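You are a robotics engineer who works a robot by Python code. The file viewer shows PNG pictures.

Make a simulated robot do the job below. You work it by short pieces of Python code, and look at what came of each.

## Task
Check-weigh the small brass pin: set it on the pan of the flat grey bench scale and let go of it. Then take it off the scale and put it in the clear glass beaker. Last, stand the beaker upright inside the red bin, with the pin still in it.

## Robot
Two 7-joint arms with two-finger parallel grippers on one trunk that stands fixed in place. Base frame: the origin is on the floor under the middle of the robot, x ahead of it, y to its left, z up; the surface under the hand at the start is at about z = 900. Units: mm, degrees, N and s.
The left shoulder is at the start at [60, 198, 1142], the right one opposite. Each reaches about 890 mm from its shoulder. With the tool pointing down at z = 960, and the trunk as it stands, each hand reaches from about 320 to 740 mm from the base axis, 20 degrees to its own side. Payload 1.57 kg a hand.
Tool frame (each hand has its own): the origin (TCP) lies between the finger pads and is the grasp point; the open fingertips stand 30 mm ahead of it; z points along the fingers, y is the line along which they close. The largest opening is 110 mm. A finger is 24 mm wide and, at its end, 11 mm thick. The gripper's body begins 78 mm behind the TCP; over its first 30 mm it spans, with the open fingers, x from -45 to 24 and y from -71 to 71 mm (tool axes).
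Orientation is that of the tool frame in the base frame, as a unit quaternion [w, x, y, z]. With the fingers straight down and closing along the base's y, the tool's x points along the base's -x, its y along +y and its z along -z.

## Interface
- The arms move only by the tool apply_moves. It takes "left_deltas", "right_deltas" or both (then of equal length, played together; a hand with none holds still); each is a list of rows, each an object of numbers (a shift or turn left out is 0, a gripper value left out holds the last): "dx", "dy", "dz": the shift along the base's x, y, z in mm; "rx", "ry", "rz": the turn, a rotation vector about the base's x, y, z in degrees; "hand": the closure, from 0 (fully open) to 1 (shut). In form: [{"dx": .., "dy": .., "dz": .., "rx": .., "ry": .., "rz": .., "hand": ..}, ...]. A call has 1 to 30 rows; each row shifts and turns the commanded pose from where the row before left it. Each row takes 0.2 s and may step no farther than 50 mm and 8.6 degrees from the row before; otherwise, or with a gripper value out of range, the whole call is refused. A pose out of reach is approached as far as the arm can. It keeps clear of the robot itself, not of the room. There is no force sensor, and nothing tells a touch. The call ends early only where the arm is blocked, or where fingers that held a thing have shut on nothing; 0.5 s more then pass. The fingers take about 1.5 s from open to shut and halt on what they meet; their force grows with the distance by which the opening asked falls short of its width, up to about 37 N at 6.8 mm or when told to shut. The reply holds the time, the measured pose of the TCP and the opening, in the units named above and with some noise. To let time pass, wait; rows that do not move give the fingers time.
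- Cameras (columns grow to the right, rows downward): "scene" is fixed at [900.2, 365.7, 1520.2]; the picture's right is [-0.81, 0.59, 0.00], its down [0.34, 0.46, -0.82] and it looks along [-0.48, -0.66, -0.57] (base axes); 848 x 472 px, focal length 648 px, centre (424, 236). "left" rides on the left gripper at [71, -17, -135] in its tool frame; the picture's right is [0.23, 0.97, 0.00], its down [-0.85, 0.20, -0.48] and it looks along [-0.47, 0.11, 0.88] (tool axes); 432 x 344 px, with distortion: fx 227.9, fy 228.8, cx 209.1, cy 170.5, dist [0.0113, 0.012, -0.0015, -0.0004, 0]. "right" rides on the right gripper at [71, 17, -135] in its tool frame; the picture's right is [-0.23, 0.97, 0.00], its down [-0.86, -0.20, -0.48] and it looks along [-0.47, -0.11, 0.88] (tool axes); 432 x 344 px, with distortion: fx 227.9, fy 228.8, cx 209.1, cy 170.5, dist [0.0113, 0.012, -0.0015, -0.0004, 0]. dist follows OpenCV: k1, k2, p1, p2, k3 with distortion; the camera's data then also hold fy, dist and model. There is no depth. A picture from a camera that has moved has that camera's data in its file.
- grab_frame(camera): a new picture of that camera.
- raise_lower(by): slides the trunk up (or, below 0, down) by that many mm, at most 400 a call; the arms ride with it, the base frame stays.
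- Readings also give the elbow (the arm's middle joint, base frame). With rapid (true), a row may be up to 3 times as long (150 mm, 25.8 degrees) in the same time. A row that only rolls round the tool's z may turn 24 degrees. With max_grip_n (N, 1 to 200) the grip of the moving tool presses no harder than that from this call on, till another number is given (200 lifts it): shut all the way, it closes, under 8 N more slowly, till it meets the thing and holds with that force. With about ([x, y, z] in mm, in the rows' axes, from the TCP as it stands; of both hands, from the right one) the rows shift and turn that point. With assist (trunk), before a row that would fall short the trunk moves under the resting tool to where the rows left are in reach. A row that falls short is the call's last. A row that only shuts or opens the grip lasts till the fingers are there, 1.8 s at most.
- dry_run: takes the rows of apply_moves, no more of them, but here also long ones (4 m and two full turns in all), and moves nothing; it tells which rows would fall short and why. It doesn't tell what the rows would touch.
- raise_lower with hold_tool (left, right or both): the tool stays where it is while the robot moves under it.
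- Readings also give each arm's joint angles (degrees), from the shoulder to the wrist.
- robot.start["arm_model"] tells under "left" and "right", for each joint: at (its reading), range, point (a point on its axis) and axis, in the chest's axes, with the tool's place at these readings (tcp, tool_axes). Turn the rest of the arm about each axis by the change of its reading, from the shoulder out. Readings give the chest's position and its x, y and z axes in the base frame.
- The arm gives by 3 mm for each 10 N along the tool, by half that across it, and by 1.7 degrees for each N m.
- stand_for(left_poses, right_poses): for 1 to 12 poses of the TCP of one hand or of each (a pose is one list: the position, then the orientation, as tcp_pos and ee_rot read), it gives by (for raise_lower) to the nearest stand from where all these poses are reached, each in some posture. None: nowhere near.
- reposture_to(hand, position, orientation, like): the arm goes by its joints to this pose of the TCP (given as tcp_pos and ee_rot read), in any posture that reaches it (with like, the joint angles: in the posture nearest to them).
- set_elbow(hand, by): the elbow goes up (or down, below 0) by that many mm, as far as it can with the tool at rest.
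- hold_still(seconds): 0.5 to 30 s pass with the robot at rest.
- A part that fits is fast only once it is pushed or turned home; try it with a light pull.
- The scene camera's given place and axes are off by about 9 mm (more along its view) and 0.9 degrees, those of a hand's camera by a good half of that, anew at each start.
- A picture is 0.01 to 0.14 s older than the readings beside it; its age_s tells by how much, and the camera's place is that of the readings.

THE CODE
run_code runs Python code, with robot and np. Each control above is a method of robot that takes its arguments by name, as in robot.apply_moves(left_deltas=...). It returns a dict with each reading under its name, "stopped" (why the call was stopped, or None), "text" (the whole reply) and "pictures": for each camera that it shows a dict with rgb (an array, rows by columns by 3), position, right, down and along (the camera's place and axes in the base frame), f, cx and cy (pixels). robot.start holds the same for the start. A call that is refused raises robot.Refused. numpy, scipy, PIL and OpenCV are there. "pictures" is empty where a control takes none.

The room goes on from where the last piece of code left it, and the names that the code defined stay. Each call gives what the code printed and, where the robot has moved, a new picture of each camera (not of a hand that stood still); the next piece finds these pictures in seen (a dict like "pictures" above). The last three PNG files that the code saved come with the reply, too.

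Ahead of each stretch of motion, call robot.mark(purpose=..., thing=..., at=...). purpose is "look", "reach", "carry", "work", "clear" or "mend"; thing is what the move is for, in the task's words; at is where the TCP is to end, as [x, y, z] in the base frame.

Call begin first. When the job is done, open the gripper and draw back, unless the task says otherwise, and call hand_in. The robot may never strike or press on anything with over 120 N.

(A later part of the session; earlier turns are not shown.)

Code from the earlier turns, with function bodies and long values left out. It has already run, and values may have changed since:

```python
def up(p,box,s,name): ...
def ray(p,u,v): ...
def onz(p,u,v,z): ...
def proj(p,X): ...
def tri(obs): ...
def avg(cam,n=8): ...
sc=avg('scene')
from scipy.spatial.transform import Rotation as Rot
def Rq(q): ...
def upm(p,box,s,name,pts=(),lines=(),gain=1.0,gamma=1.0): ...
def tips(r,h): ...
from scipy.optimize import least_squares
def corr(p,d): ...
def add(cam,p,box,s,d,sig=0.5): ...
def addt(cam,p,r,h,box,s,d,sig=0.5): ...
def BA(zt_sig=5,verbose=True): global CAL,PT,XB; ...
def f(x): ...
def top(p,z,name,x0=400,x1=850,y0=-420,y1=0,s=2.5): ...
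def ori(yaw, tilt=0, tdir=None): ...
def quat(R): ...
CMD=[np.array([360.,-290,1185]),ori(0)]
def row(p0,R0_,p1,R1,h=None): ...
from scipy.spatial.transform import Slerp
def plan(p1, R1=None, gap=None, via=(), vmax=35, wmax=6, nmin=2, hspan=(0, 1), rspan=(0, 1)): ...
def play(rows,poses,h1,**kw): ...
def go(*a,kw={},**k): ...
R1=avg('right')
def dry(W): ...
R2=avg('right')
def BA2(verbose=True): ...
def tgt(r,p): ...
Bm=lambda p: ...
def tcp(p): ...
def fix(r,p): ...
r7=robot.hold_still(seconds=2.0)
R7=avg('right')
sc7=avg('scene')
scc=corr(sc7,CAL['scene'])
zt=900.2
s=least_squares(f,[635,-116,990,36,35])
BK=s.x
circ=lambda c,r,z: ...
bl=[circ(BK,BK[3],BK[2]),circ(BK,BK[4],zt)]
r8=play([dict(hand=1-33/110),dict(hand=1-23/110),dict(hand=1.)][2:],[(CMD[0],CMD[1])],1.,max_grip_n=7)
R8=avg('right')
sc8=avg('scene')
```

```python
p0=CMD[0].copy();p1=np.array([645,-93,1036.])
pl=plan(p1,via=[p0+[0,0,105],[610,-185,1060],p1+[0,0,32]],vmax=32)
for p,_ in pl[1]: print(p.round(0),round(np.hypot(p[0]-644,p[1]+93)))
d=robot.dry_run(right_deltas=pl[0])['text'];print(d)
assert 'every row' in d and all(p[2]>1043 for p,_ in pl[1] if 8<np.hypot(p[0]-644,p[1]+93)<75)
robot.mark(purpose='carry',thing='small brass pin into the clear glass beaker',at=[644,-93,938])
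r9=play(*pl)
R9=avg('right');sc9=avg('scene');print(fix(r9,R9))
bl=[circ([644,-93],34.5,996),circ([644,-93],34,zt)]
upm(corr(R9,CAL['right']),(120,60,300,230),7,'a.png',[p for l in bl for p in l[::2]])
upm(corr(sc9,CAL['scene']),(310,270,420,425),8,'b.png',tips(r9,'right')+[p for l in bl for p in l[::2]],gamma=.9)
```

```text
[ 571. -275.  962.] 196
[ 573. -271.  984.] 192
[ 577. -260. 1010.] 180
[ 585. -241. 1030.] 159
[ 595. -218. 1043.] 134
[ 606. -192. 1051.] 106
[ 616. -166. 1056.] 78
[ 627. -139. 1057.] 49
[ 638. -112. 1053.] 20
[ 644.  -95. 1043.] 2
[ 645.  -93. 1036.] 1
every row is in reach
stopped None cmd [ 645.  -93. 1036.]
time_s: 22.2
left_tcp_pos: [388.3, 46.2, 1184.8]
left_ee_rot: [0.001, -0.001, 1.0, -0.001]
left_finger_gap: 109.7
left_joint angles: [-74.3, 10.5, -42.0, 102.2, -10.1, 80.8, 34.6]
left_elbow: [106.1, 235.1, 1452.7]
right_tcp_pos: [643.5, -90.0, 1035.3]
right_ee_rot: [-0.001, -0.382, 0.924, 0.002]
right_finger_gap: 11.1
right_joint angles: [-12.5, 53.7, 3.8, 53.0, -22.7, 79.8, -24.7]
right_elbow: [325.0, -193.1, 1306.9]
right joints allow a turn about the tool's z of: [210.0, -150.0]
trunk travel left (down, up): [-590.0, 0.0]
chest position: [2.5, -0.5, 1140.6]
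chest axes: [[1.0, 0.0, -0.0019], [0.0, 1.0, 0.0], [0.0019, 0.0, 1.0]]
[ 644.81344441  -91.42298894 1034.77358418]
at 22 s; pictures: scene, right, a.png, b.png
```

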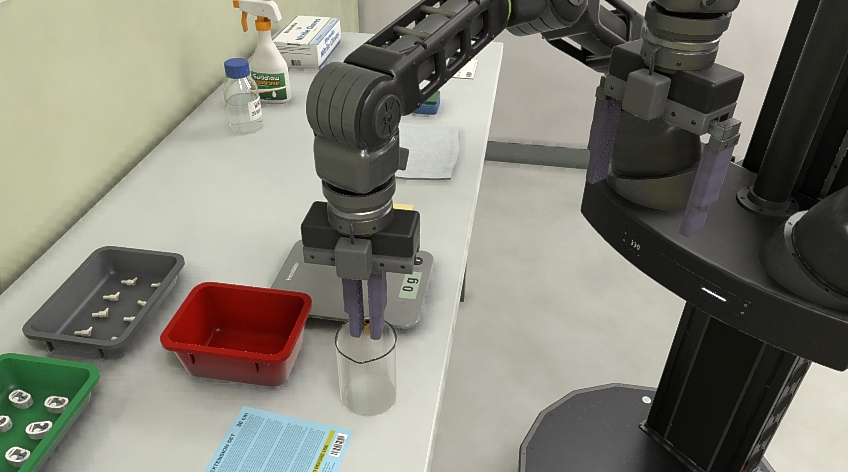

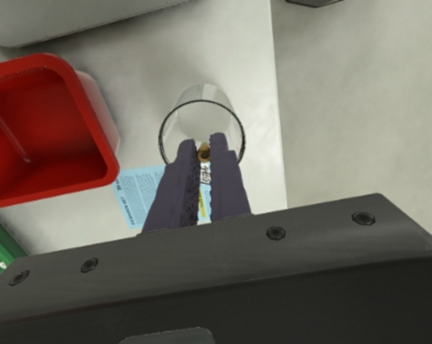

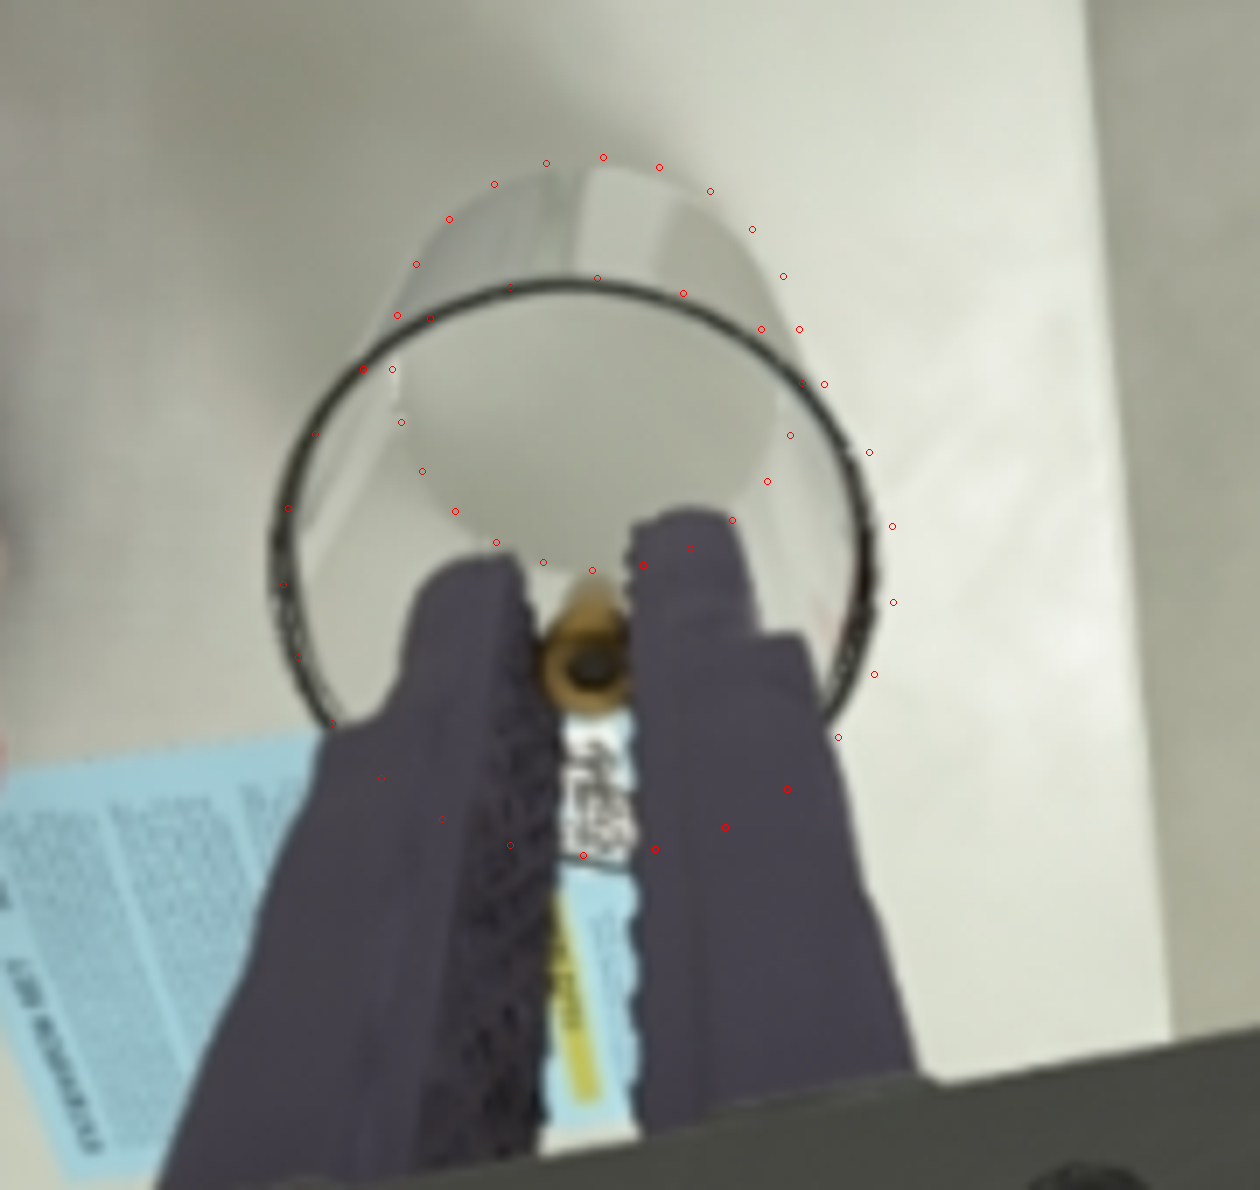

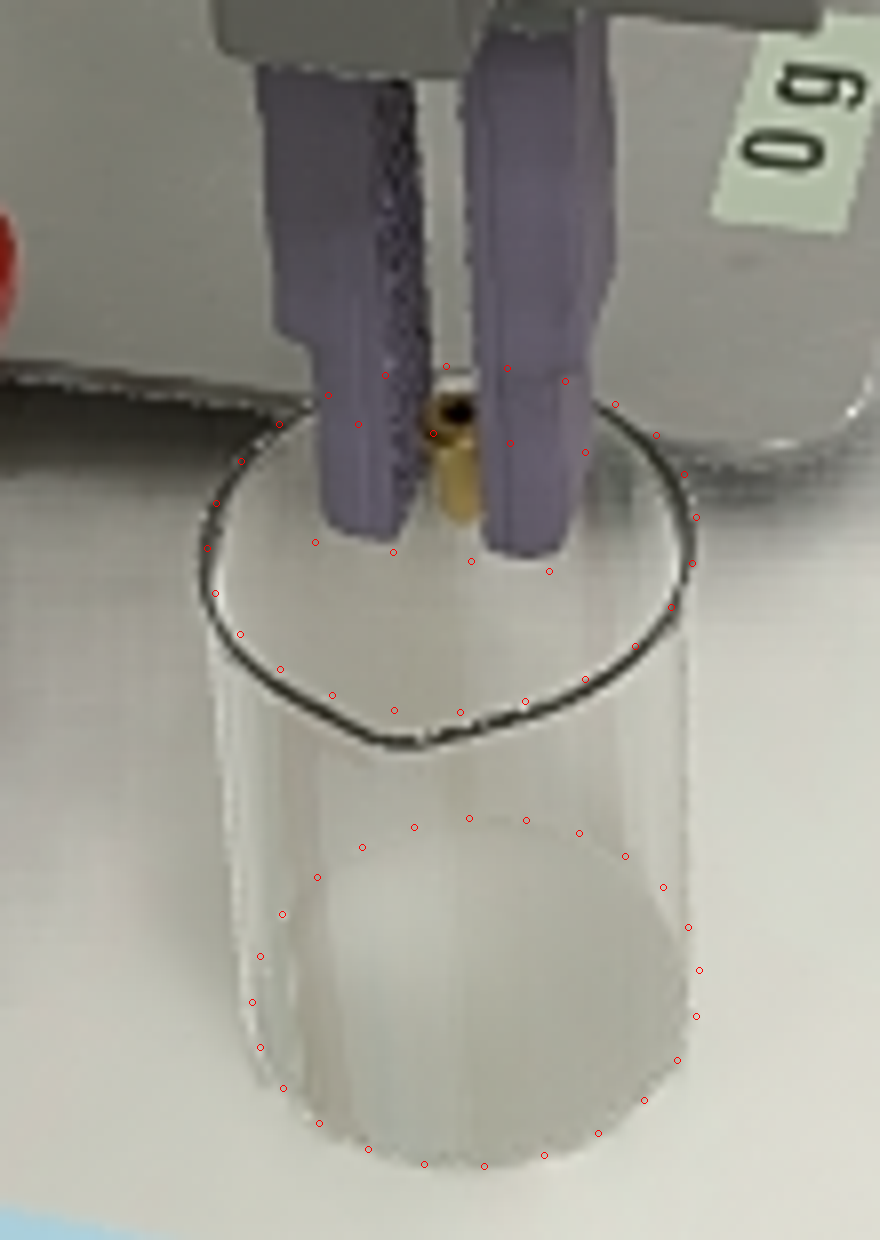

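```python
from scipy.ndimage import map_coordinates
def rimpts(p,c,r,z,angs,w=5):
    g=np.asarray(p['rgb'],float).mean(2);out=[]
    for a in np.radians(angs):
        rr=np.linspace(r-w,r+w,41)
        uv=np.array([proj(p,[c[0]+q*np.cos(a),c[1]+q*np.sin(a),z]) for q in rr])
        v=map_coordinates(g,[uv[:,1]-.5,uv[:,0]-.5],order=3);i=v.argmin()
        if 5<i<35 and min(v[0],v[-1])-v[i]>40: out.append(uv[i])
    return np.array(out)
Rc=corr(R9,CAL['right']);scc=corr(sc7,CAL['scene'])
ph=rimpts(Rc,[645,-94],34,995,np.arange(95,366,6));ps=rimpts(scc,[645,-92],34.5,995,np.arange(85,376,6))
print(len(ph),len(ps))
def fitc(p,pts,z):
    P=np.array([onz(p,u,v,z)[:2] for u,v in pts]);s=least_squares(lambda x:np.linalg.norm(P-x[:2],axis=1)-x[2],[*P.mean(0),34]);return s.x.round(1),s.fun.std().round(2)
for z in(990,992,994,996,998):print(z,fitc(Rc,ph,z),fitc(scc,ps,z))
print('pin',tri([(Rc,120+591/7,60+667/7),(corr(sc9,CAL['scene']),310+457/8,270+412/8)]))
upm(Rc,(0,30,180,220),7,'a.png')
```

```text
38 34
990 (array([646.4, -93.9,  34.2]), np.float64(0.32)) (array([643.1, -96.6,  34.7]), np.float64(0.42))
992 (array([645.7, -94.2,  33.8]), np.float64(0.32)) (array([644.1, -94.8,  34.5]), np.float64(0.42))
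994 (array([645. , -94.6,  33.4]), np.float64(0.31)) (array([645.1, -93. ,  34.4]), np.float64(0.42))
996 (array([644.3, -95. ,  33. ]), np.float64(0.31)) (array([646.1, -91.2,  34.3]), np.float64(0.42))
998 (array([643.6, -95.3,  32.6]), np.float64(0.31)) (array([647.1, -89.5,  34.2]), np.float64(0.41))
pin (array([ 642.6,  -93.1, 1018.5]), [array([ 0.3, -0.1]), array([-0.2, -0. ])])
at 22 s; pictures: a.png
```

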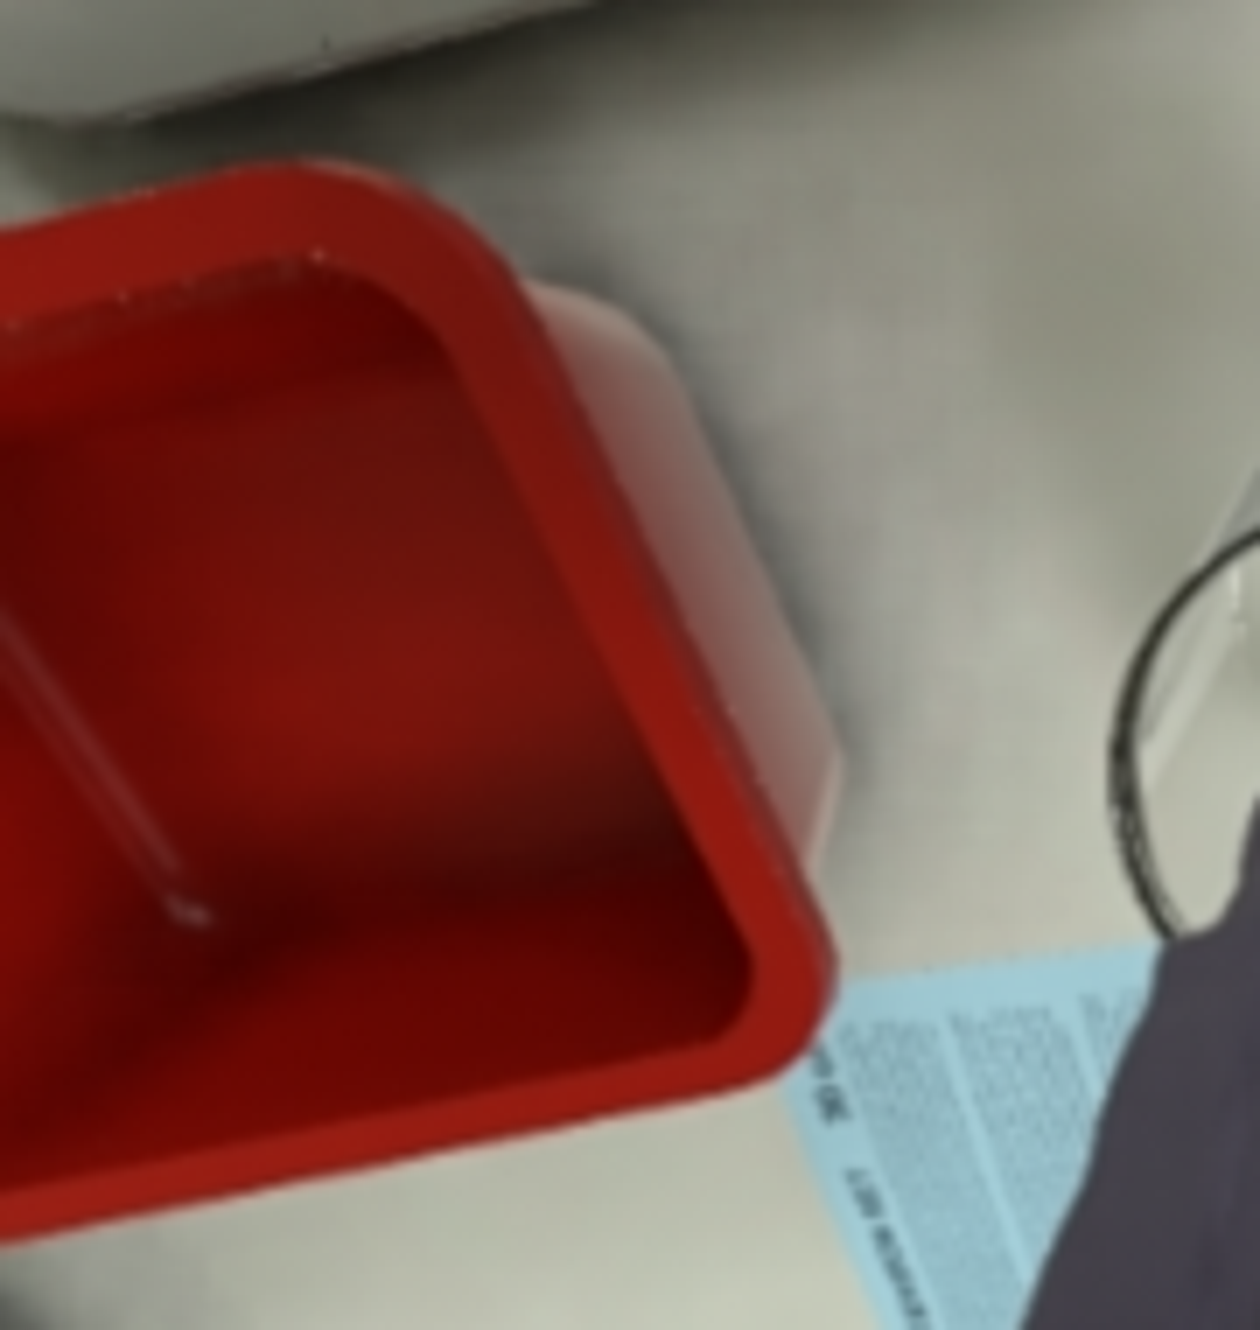

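```python
robot.mark(purpose='carry',thing='small brass pin into the clear glass beaker',at=[645,-94,937])
r10=go([646,-94.7,944],via=[[646.2,-95,1030],[646,-94.7,1000]],vmax=16)
R10=avg('right');sc10=avg('scene');print(fix(r10,R10))
Rc=corr(R10,CAL['right'])
bl=[circ([645,-94.2],34,993),circ([645,-94.2],33.5,zt)]
upm(Rc,(110,80,310,250),7,'a.png',[p for l in bl for p in l[::2]])
upm(corr(sc10,CAL['scene']),(310,270,420,425),8,'b.png',tips(r10,'right')+[p for l in bl for p in l[::2]],gamma=.9)
```

```text
stopped None cmd [646.  -94.7 944. ]
time_s: 24.2
left_tcp_pos: [388.4, 46.2, 1184.8]
left_ee_rot: [0.001, -0.001, 1.0, -0.001]
left_finger_gap: 109.7
left_joint angles: [-74.3, 10.5, -42.0, 102.2, -10.1, 80.8, 34.6]
left_elbow: [106.1, 235.1, 1452.7]
right_tcp_pos: [644.5, -93.5, 945.4]
right_ee_rot: [-0.001, -0.382, 0.924, 0.002]
right_finger_gap: 11.1
right_joint angles: [-9.7, 58.2, 2.7, 59.5, -23.6, 68.2, -23.8]
right_elbow: [335.8, -197.0, 1284.1]
right joints allow a turn about the tool's z of: [220.0, -160.0]
trunk travel left (down, up): [-590.0, 0.0]
chest position: [2.6, -0.5, 1140.6]
chest axes: [[1.0, 0.0, -0.0019], [0.0, 1.0, 0.0], [0.0019, 0.0, 1.0]]
[644.68308143 -95.28319271 944.50291445]
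at 24 s; pictures: scene, right, a.png, b.png
```

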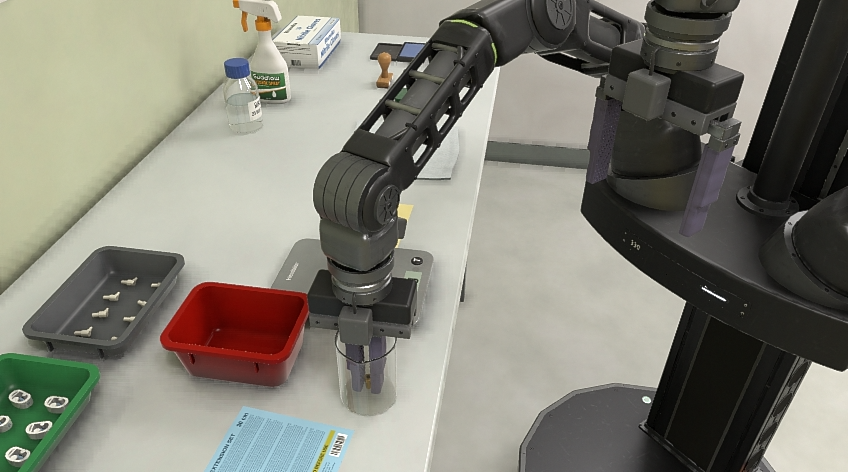

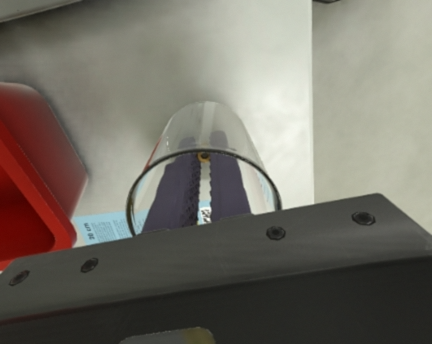

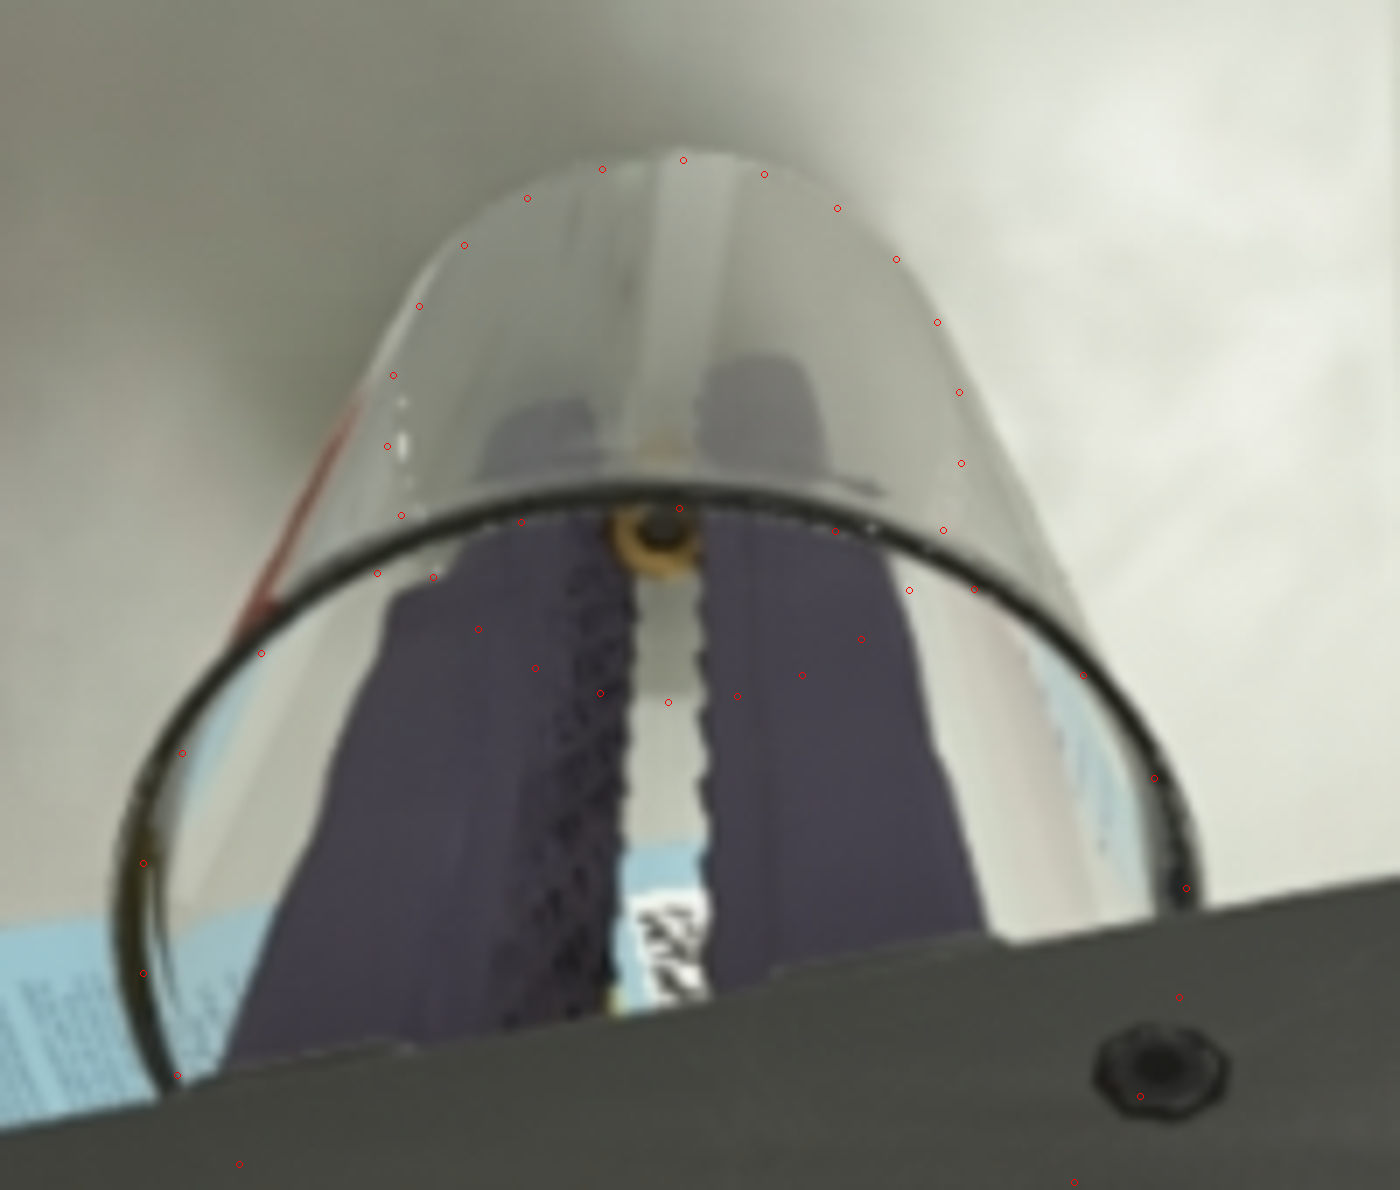

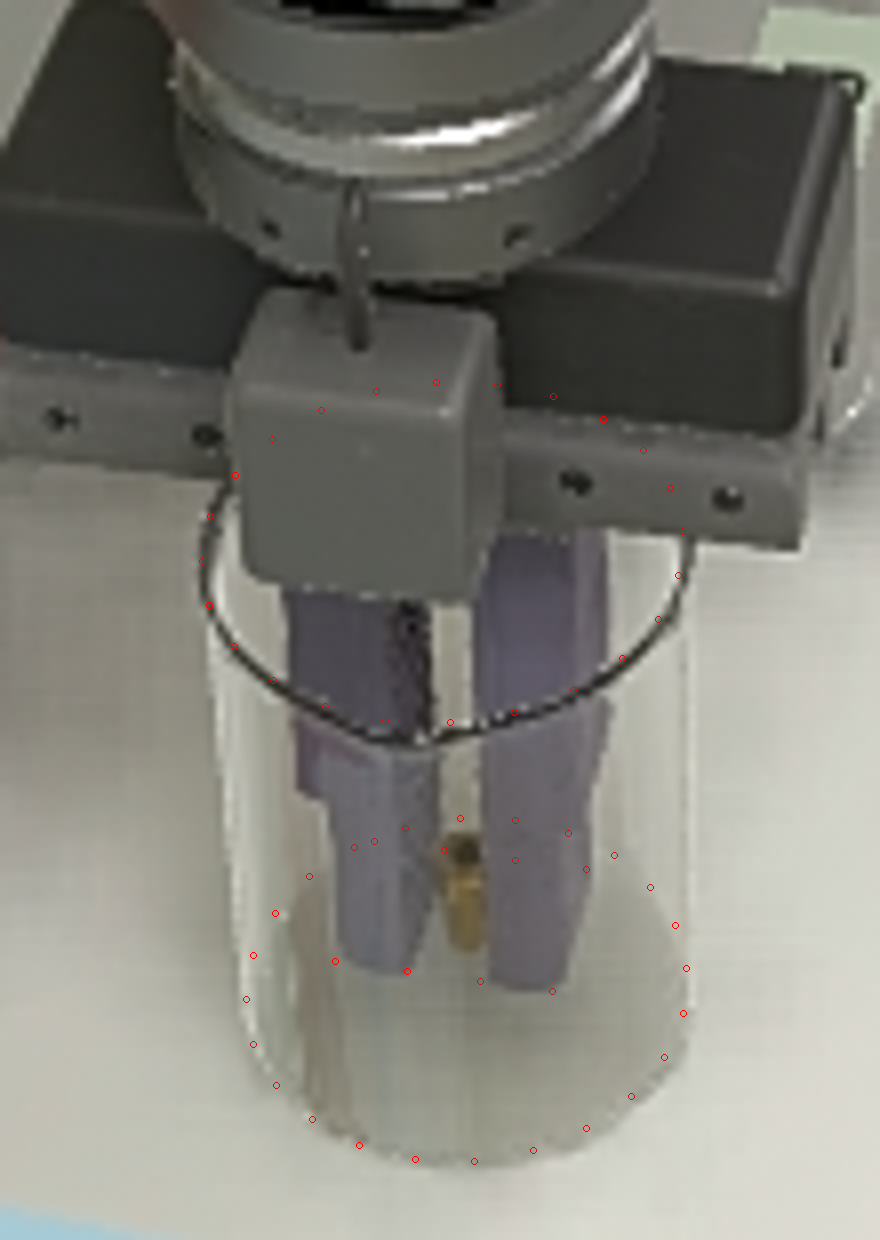

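```python
robot.mark(purpose='carry',thing='small brass pin into the clear glass beaker',at=[645,-94,936.5])
r11=go([646.2,-95,936],vmax=3)
R11=avg('right');sc11=avg('scene');print(fix(r11,R11))
upm(R11,(110,80,310,250),6,'a.png')
upm(sc11,(310,270,420,425),8,'b.png',gamma=.9)
def shift(a,b,box):
    A=np.asarray(a['rgb'],np.float32).mean(2);B=np.asarray(b['rgb'],np.float32).mean(2)
    yy,xx=np.mgrid[box[1]:box[3],box[0]:box[2]];t=A[yy,xx];t=(t-t.mean())/t.std()
    best=[]
    for dy in np.arange(-8,8.1,.2):
        for dx in np.arange(-2,2.1,.2):
            s=map_coordinates(B,[yy+dy,xx+dx],order=1);best.append((((s-s.mean())/s.std()*t).mean(),dx,dy))
    return np.round(max(best),2)
print('hand',shift(sc10,sc11,(345,290,390,335)),'pin',shift(sc10,sc11,(365,373,371,391)))
scc=corr(sc11,CAL['scene']);print(proj(scc,[660,-80,1042])-proj(scc,[660,-80,1050]),proj(scc,[645,-94,912])-proj(scc,[645,-94,920]))
```

```text
stopped None cmd [646.2 -95.  936. ]
time_s: 25.2
left_tcp_pos: [388.0, 46.2, 1184.9]
left_ee_rot: [0.001, -0.001, 1.0, -0.001]
left_finger_gap: 109.7
left_joint angles: [-74.3, 10.5, -42.0, 102.2, -10.1, 80.8, 34.6]
left_elbow: [106.1, 235.1, 1452.7]
right_tcp_pos: [645.1, -94.9, 939.0]
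right_ee_rot: [0.0, -0.382, 0.924, 0.001]
right_finger_gap: 11.2
right_joint angles: [-9.4, 58.7, 2.6, 59.6, -23.7, 67.6, -23.8]
right_elbow: [336.5, -201.3, 1281.2]
right joints allow a turn about the tool's z of: [220.0, -160.0]
trunk travel left (down, up): [-590.0, 0.0]
chest position: [2.1, -0.5, 1140.7]
chest axes: [[1.0, 0.0, -0.0015], [0.0, 1.0, 0.0], [0.0015, 0.0, 1.0]]
[644.29604548 -96.03872416 938.52406062]
hand [ 0.97 -0.4   4.  ] pin [ 0.9 -0.4  3. ]
[0.34386548 5.5686358 ] [0.24579983 4.50143643]
at 25 s; pictures: scene, right, a.png, b.png
```

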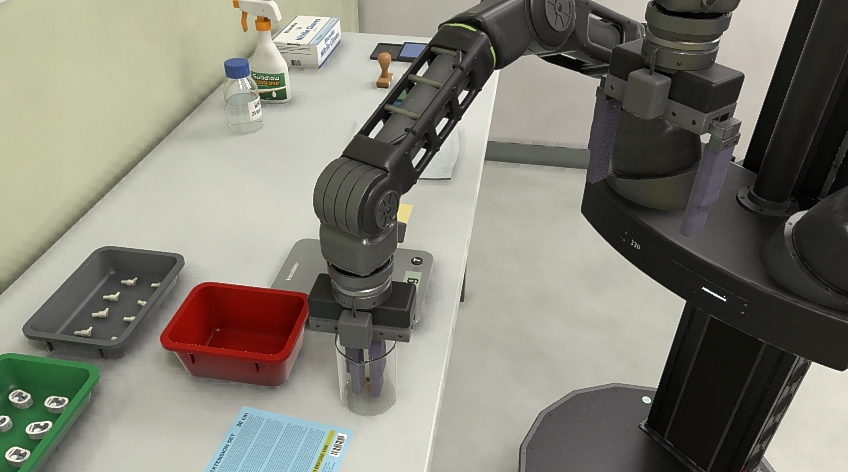

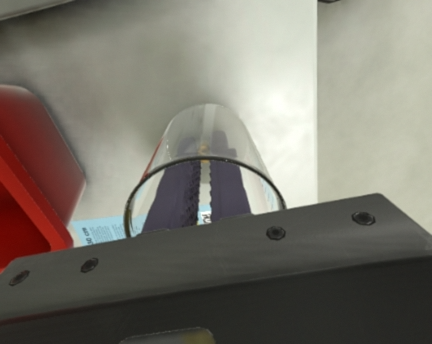

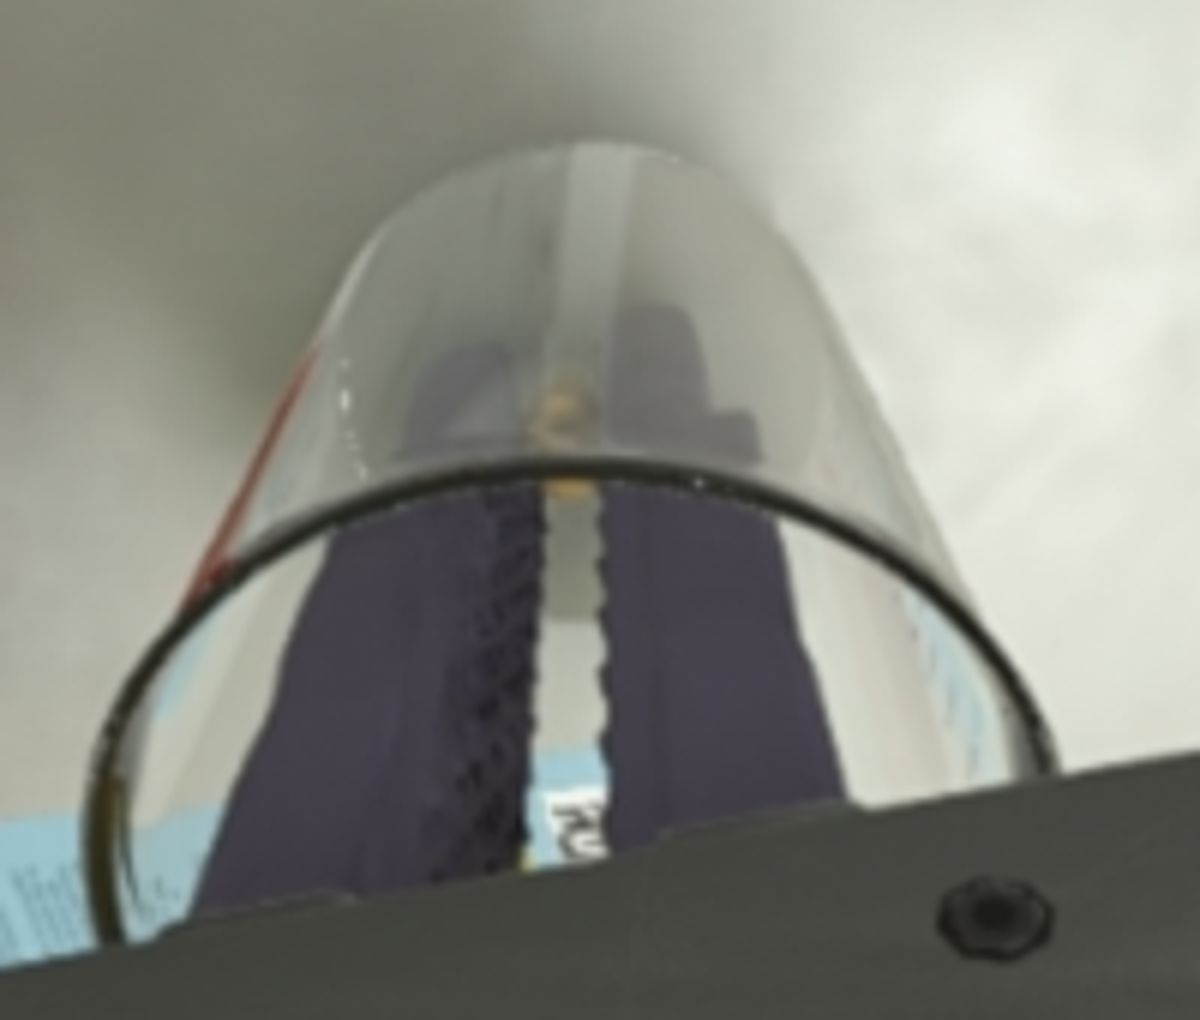

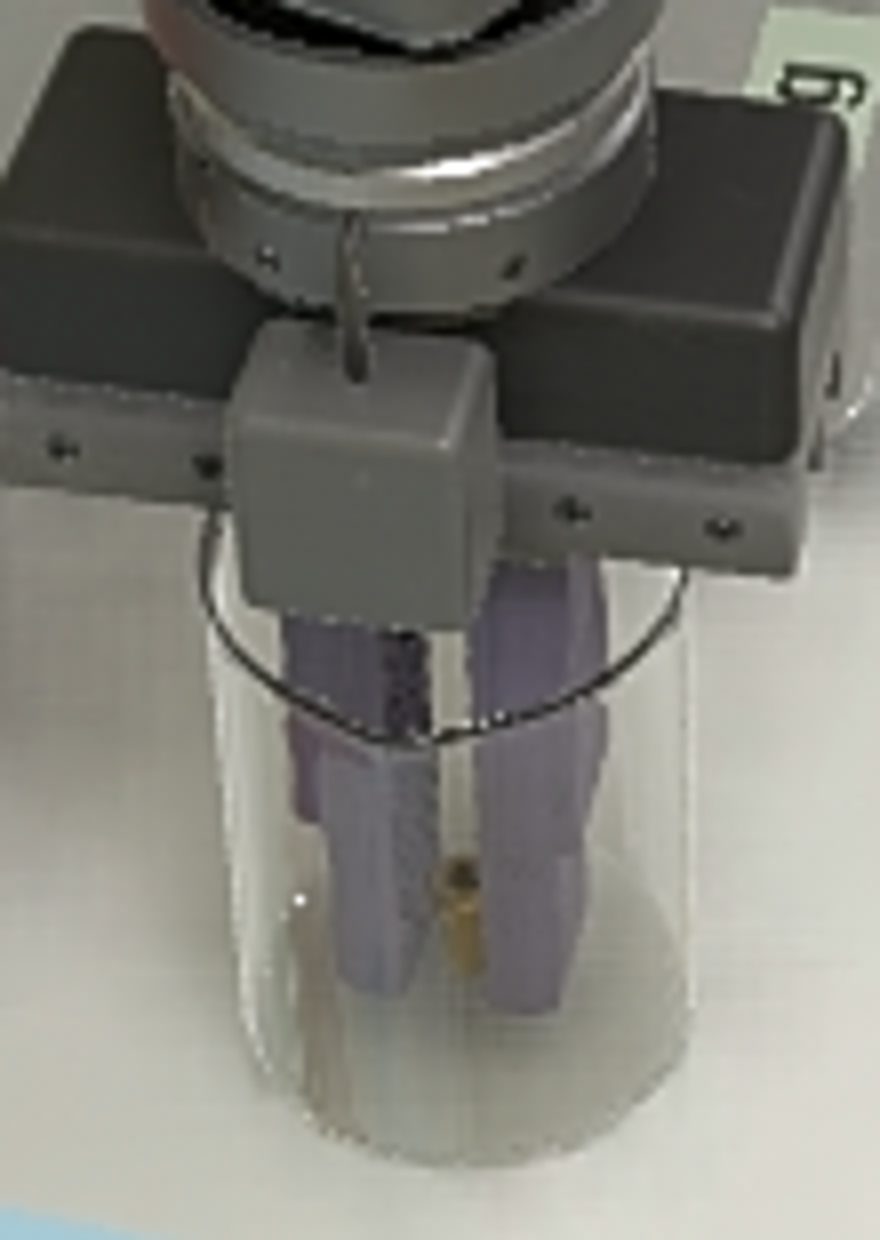

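```python
robot.mark(purpose='clear',thing='small brass pin in the clear glass beaker',at=[645,-94,1042])
r12=play([dict(hand=1-18/110)],[(CMD[0],CMD[1])],1-18/110)
R12=avg('right');sc12=avg('scene');print(fix(r12,R12))
upm(R12,(110,80,310,250),6,'a.png')
upm(sc12,(310,270,420,425),8,'b.png',gamma=.9)
# bin rim from scene + hand picture
Rc=corr(R9,CAL['right']);scc=corr(sc,CAL['scene'])
e1=np.array([1,-1])/2**.5;e2=np.array([1,1])/2**.5
for z in(960,965,970,975):
    h=lambda u,v:onz(Rc,u/7,30+v/7,z)[:2];s_=lambda u,v:onz(scc,140+u/6,260+v/6,z)[:2]
    fm=lambda P:[(round(p@e1),round(p@e2)) for p in P]
    print(z,'near short inner',fm([h(480,420),h(720,890)]),fm([s_(965,310),s_(880,510)]),'far long inner',fm([h(50,1180),h(650,1057)]),fm([s_(260,500),s_(750,563)]),'near long inner',fm([h(20,322),h(220,268)]),fm([s_(470,160),s_(900,207)]),'far short',fm([s_(330,210),s_(195,420)]))
h=lambda u,v:onz(Rc,u/7,30+v/7,900)[:2];s_=lambda u,v:onz(scc,140+u/6,260+v/6,900)[:2]
print('base',fm([h(690,410),h(835,735),h(545,280)]),fm([s_(330,697),s_(780,757)]),fm([onz(corr(R2,CAL['right']),u/6,150+v/6,900)[:2] for u,v in[(20,197),(320,135),(520,250),(630,450)]]))
```

```text
stopped None cmd [646.2 -95.  936. ]
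time_s: 25.9
left_tcp_pos: [388.6, 46.2, 1184.8]
left_ee_rot: [0.001, -0.001, 1.0, -0.001]
left_finger_gap: 109.7
left_joint angles: [-74.3, 10.5, -42.0, 102.2, -10.1, 80.8, 34.6]
left_elbow: [106.1, 235.1, 1452.7]
right_tcp_pos: [645.0, -94.6, 936.5]
right_ee_rot: [-0.001, -0.382, 0.924, 0.002]
right_finger_gap: 17.7
right_joint angles: [-9.4, 58.9, 2.5, 59.6, -23.7, 67.4, -23.7]
right_elbow: [341.1, -200.6, 1280.0]
right joints allow a turn about the tool's z of: [220.0, -160.0]
trunk travel left (down, up): [-590.0, 0.0]
chest position: [2.7, -0.5, 1140.5]
chest axes: [[1.0, 0.0, -0.002], [0.0, 1.0, 0.0], [0.002, 0.0, 1.0]]
[646.88824428 -94.12826009 935.23202826]
960 near short inner [(625, 329), (625, 393)] [(623, 325), (621, 384)] far long inner [(744, 416), (647, 416)] [(743, 403), (641, 403)] near long inner [(671, 309), (645, 308)] [(745, 298), (647, 296)] far short [(768, 319), (766, 384)]
965 near short inner [(622, 329), (622, 392)] [(621, 331), (619, 389)] far long inner [(739, 413), (644, 414)] [(740, 407), (639, 407)] near long inner [(667, 309), (642, 309)] [(742, 303), (645, 302)] far short [(764, 324), (763, 389)]
970 near short inner [(619, 329), (619, 390)] [(619, 336), (617, 394)] far long inner [(733, 411), (640, 412)] [(736, 412), (637, 411)] near long inner [(663, 309), (639, 309)] [(738, 308), (642, 307)] far short [(761, 329), (759, 393)]
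975 near short inner [(616, 329), (616, 388)] [(616, 341), (615, 398)] far long inner [(727, 409), (637, 410)] [(733, 416), (634, 416)] near long inner [(659, 310), (635, 309)] [(735, 314), (640, 312)] far short [(757, 334), (756, 398)]
base [(629, 337), (629, 391), (642, 315)] [(742, 400), (644, 399)] [(700, 317), (648, 317), (627, 345), (628, 389)]
at 26 s; pictures: scene, right, a.png, b.png
```

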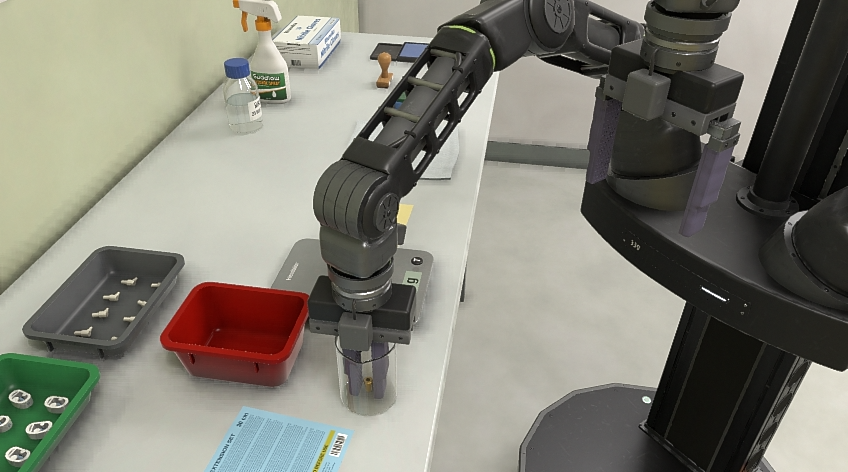

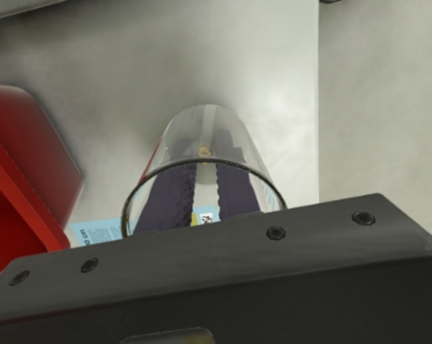

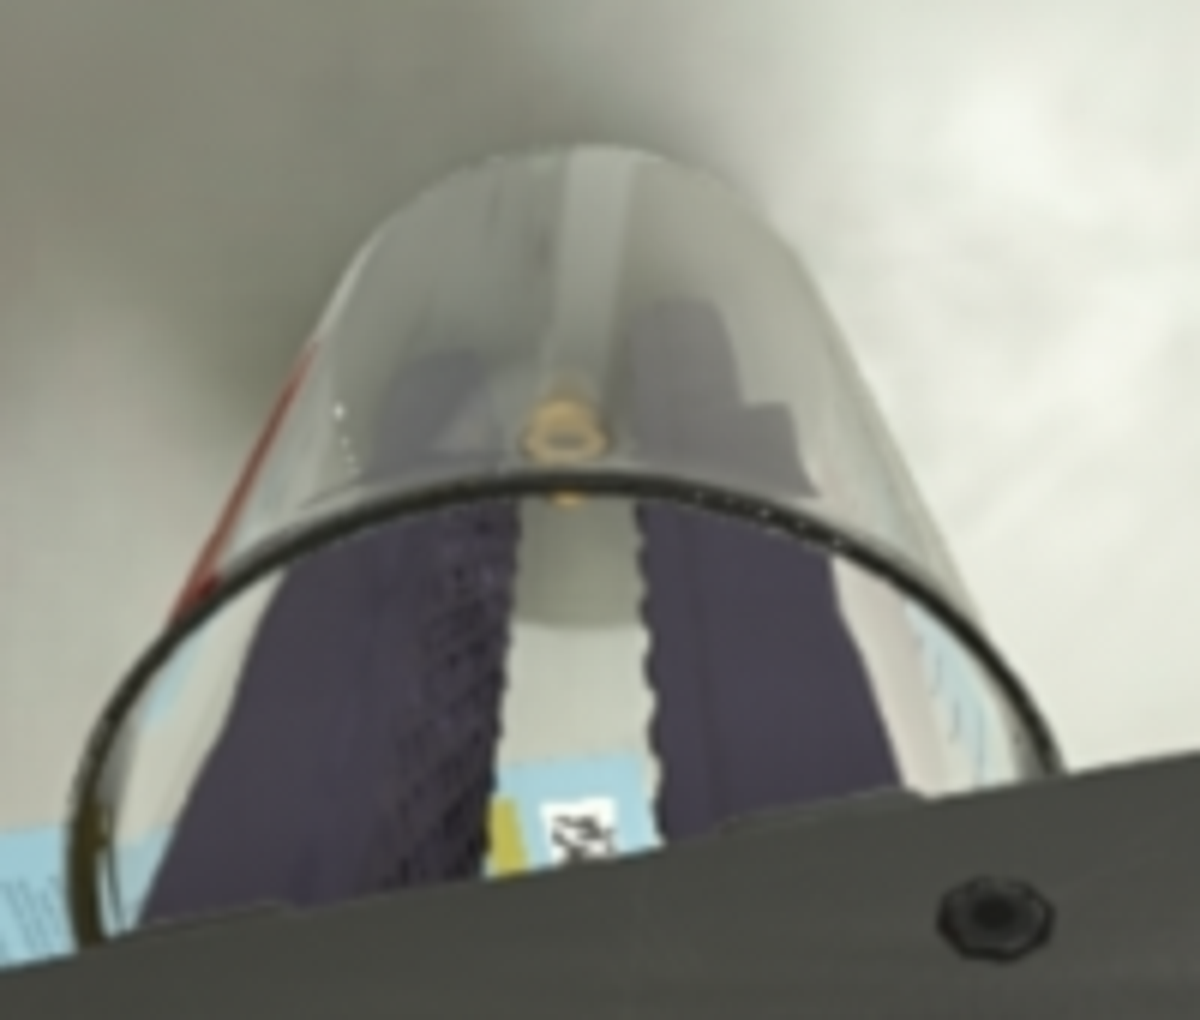

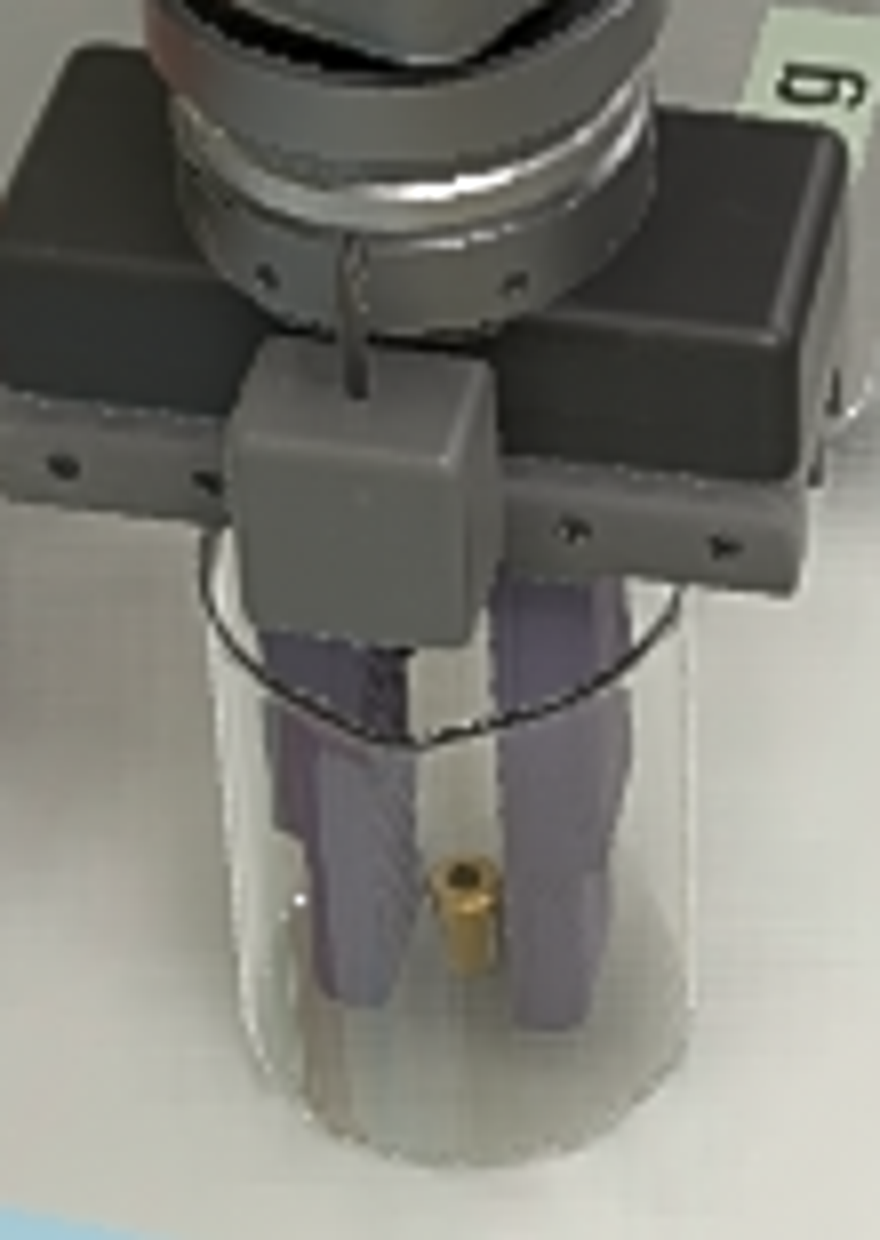

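```python
RB=ori(25,22)
dry([([646,-95,1034],ori(45)),([646,-95,1042],RB),([646,-95,985],RB),([646,-95,1070],RB),([740,-231,1075],RB),([740,-231,987],RB),([740,-231,1040],RB),([690,-240,1110],RB)])
zs=[941,951,966,984,1002,1018,1031,1040,1045,1047,1046,1043,1040]
fr=[0,0,0,0,0,0,0,.1,.3,.53,.76,.92,1]
gp=[None]*7+[45,75,96,96,96,96]
sl=Slerp([0,1],Rot.from_matrix([CMD[1],RB]));rows=[];poses=[];a=tuple(CMD)
for z,t,g in zip(zs,fr,gp):
    b=(np.array([646.2,-95,z]),sl(t).as_matrix());rows.append(row(*a,*b,None if g is None else 1-g/110));poses.append(b);a=b
d=robot.dry_run(right_deltas=rows)['text'];print(d);assert 'every row' in d
robot.mark(purpose='clear',thing='small brass pin in the clear glass beaker',at=[645,-94,1040])
r13=play(rows,poses,1-96/110)
R13=avg('right');sc13=avg('scene');print(fix(r13,R13))
Rc=corr(R13,CAL['right'])
upm(Rc,(90,60,330,250),6,'a.png',[p for l in bl for p in l[::2]]+tips(r13,'right'))
upm(corr(sc13,CAL['scene']),(300,270,440,425),8,'b.png',tips(r13,'right')+[p for l in bl for p in l[::2]],gamma=.9)
```

```text
every row is in reach
every row is in reach
stopped None cmd [ 646.2  -95.  1040. ]
time_s: 28.9
left_tcp_pos: [388.5, 46.0, 1184.8]
left_ee_rot: [0.0, -0.001, 1.0, -0.001]
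left_finger_gap: 109.7
left_joint angles: [-74.2, 10.6, -42.1, 102.1, -10.0, 80.8, 34.5]
left_elbow: [106.1, 235.1, 1452.7]
right_tcp_pos: [645.6, -94.6, 1040.3]
right_ee_rot: [0.185, -0.213, 0.959, 0.042]
right_finger_gap: 96.1
right_joint angles: [-11.2, 34.6, 0.8, 85.8, -20.5, 43.7, -3.9]
right_elbow: [260.1, -238.2, 1373.7]
right joints allow a turn about the tool's z of: [220.0, -190.0]
trunk travel left (down, up): [-590.0, 0.0]
chest position: [2.3, -0.7, 1140.6]
chest axes: [[1.0, 0.0, -0.0017], [0.0, 1.0, 0.0001], [0.0017, -0.0001, 1.0]]
[ 644.86835874  -94.97812548 1041.35138737]
at 29 s; pictures: scene, right, a.png, b.png
```

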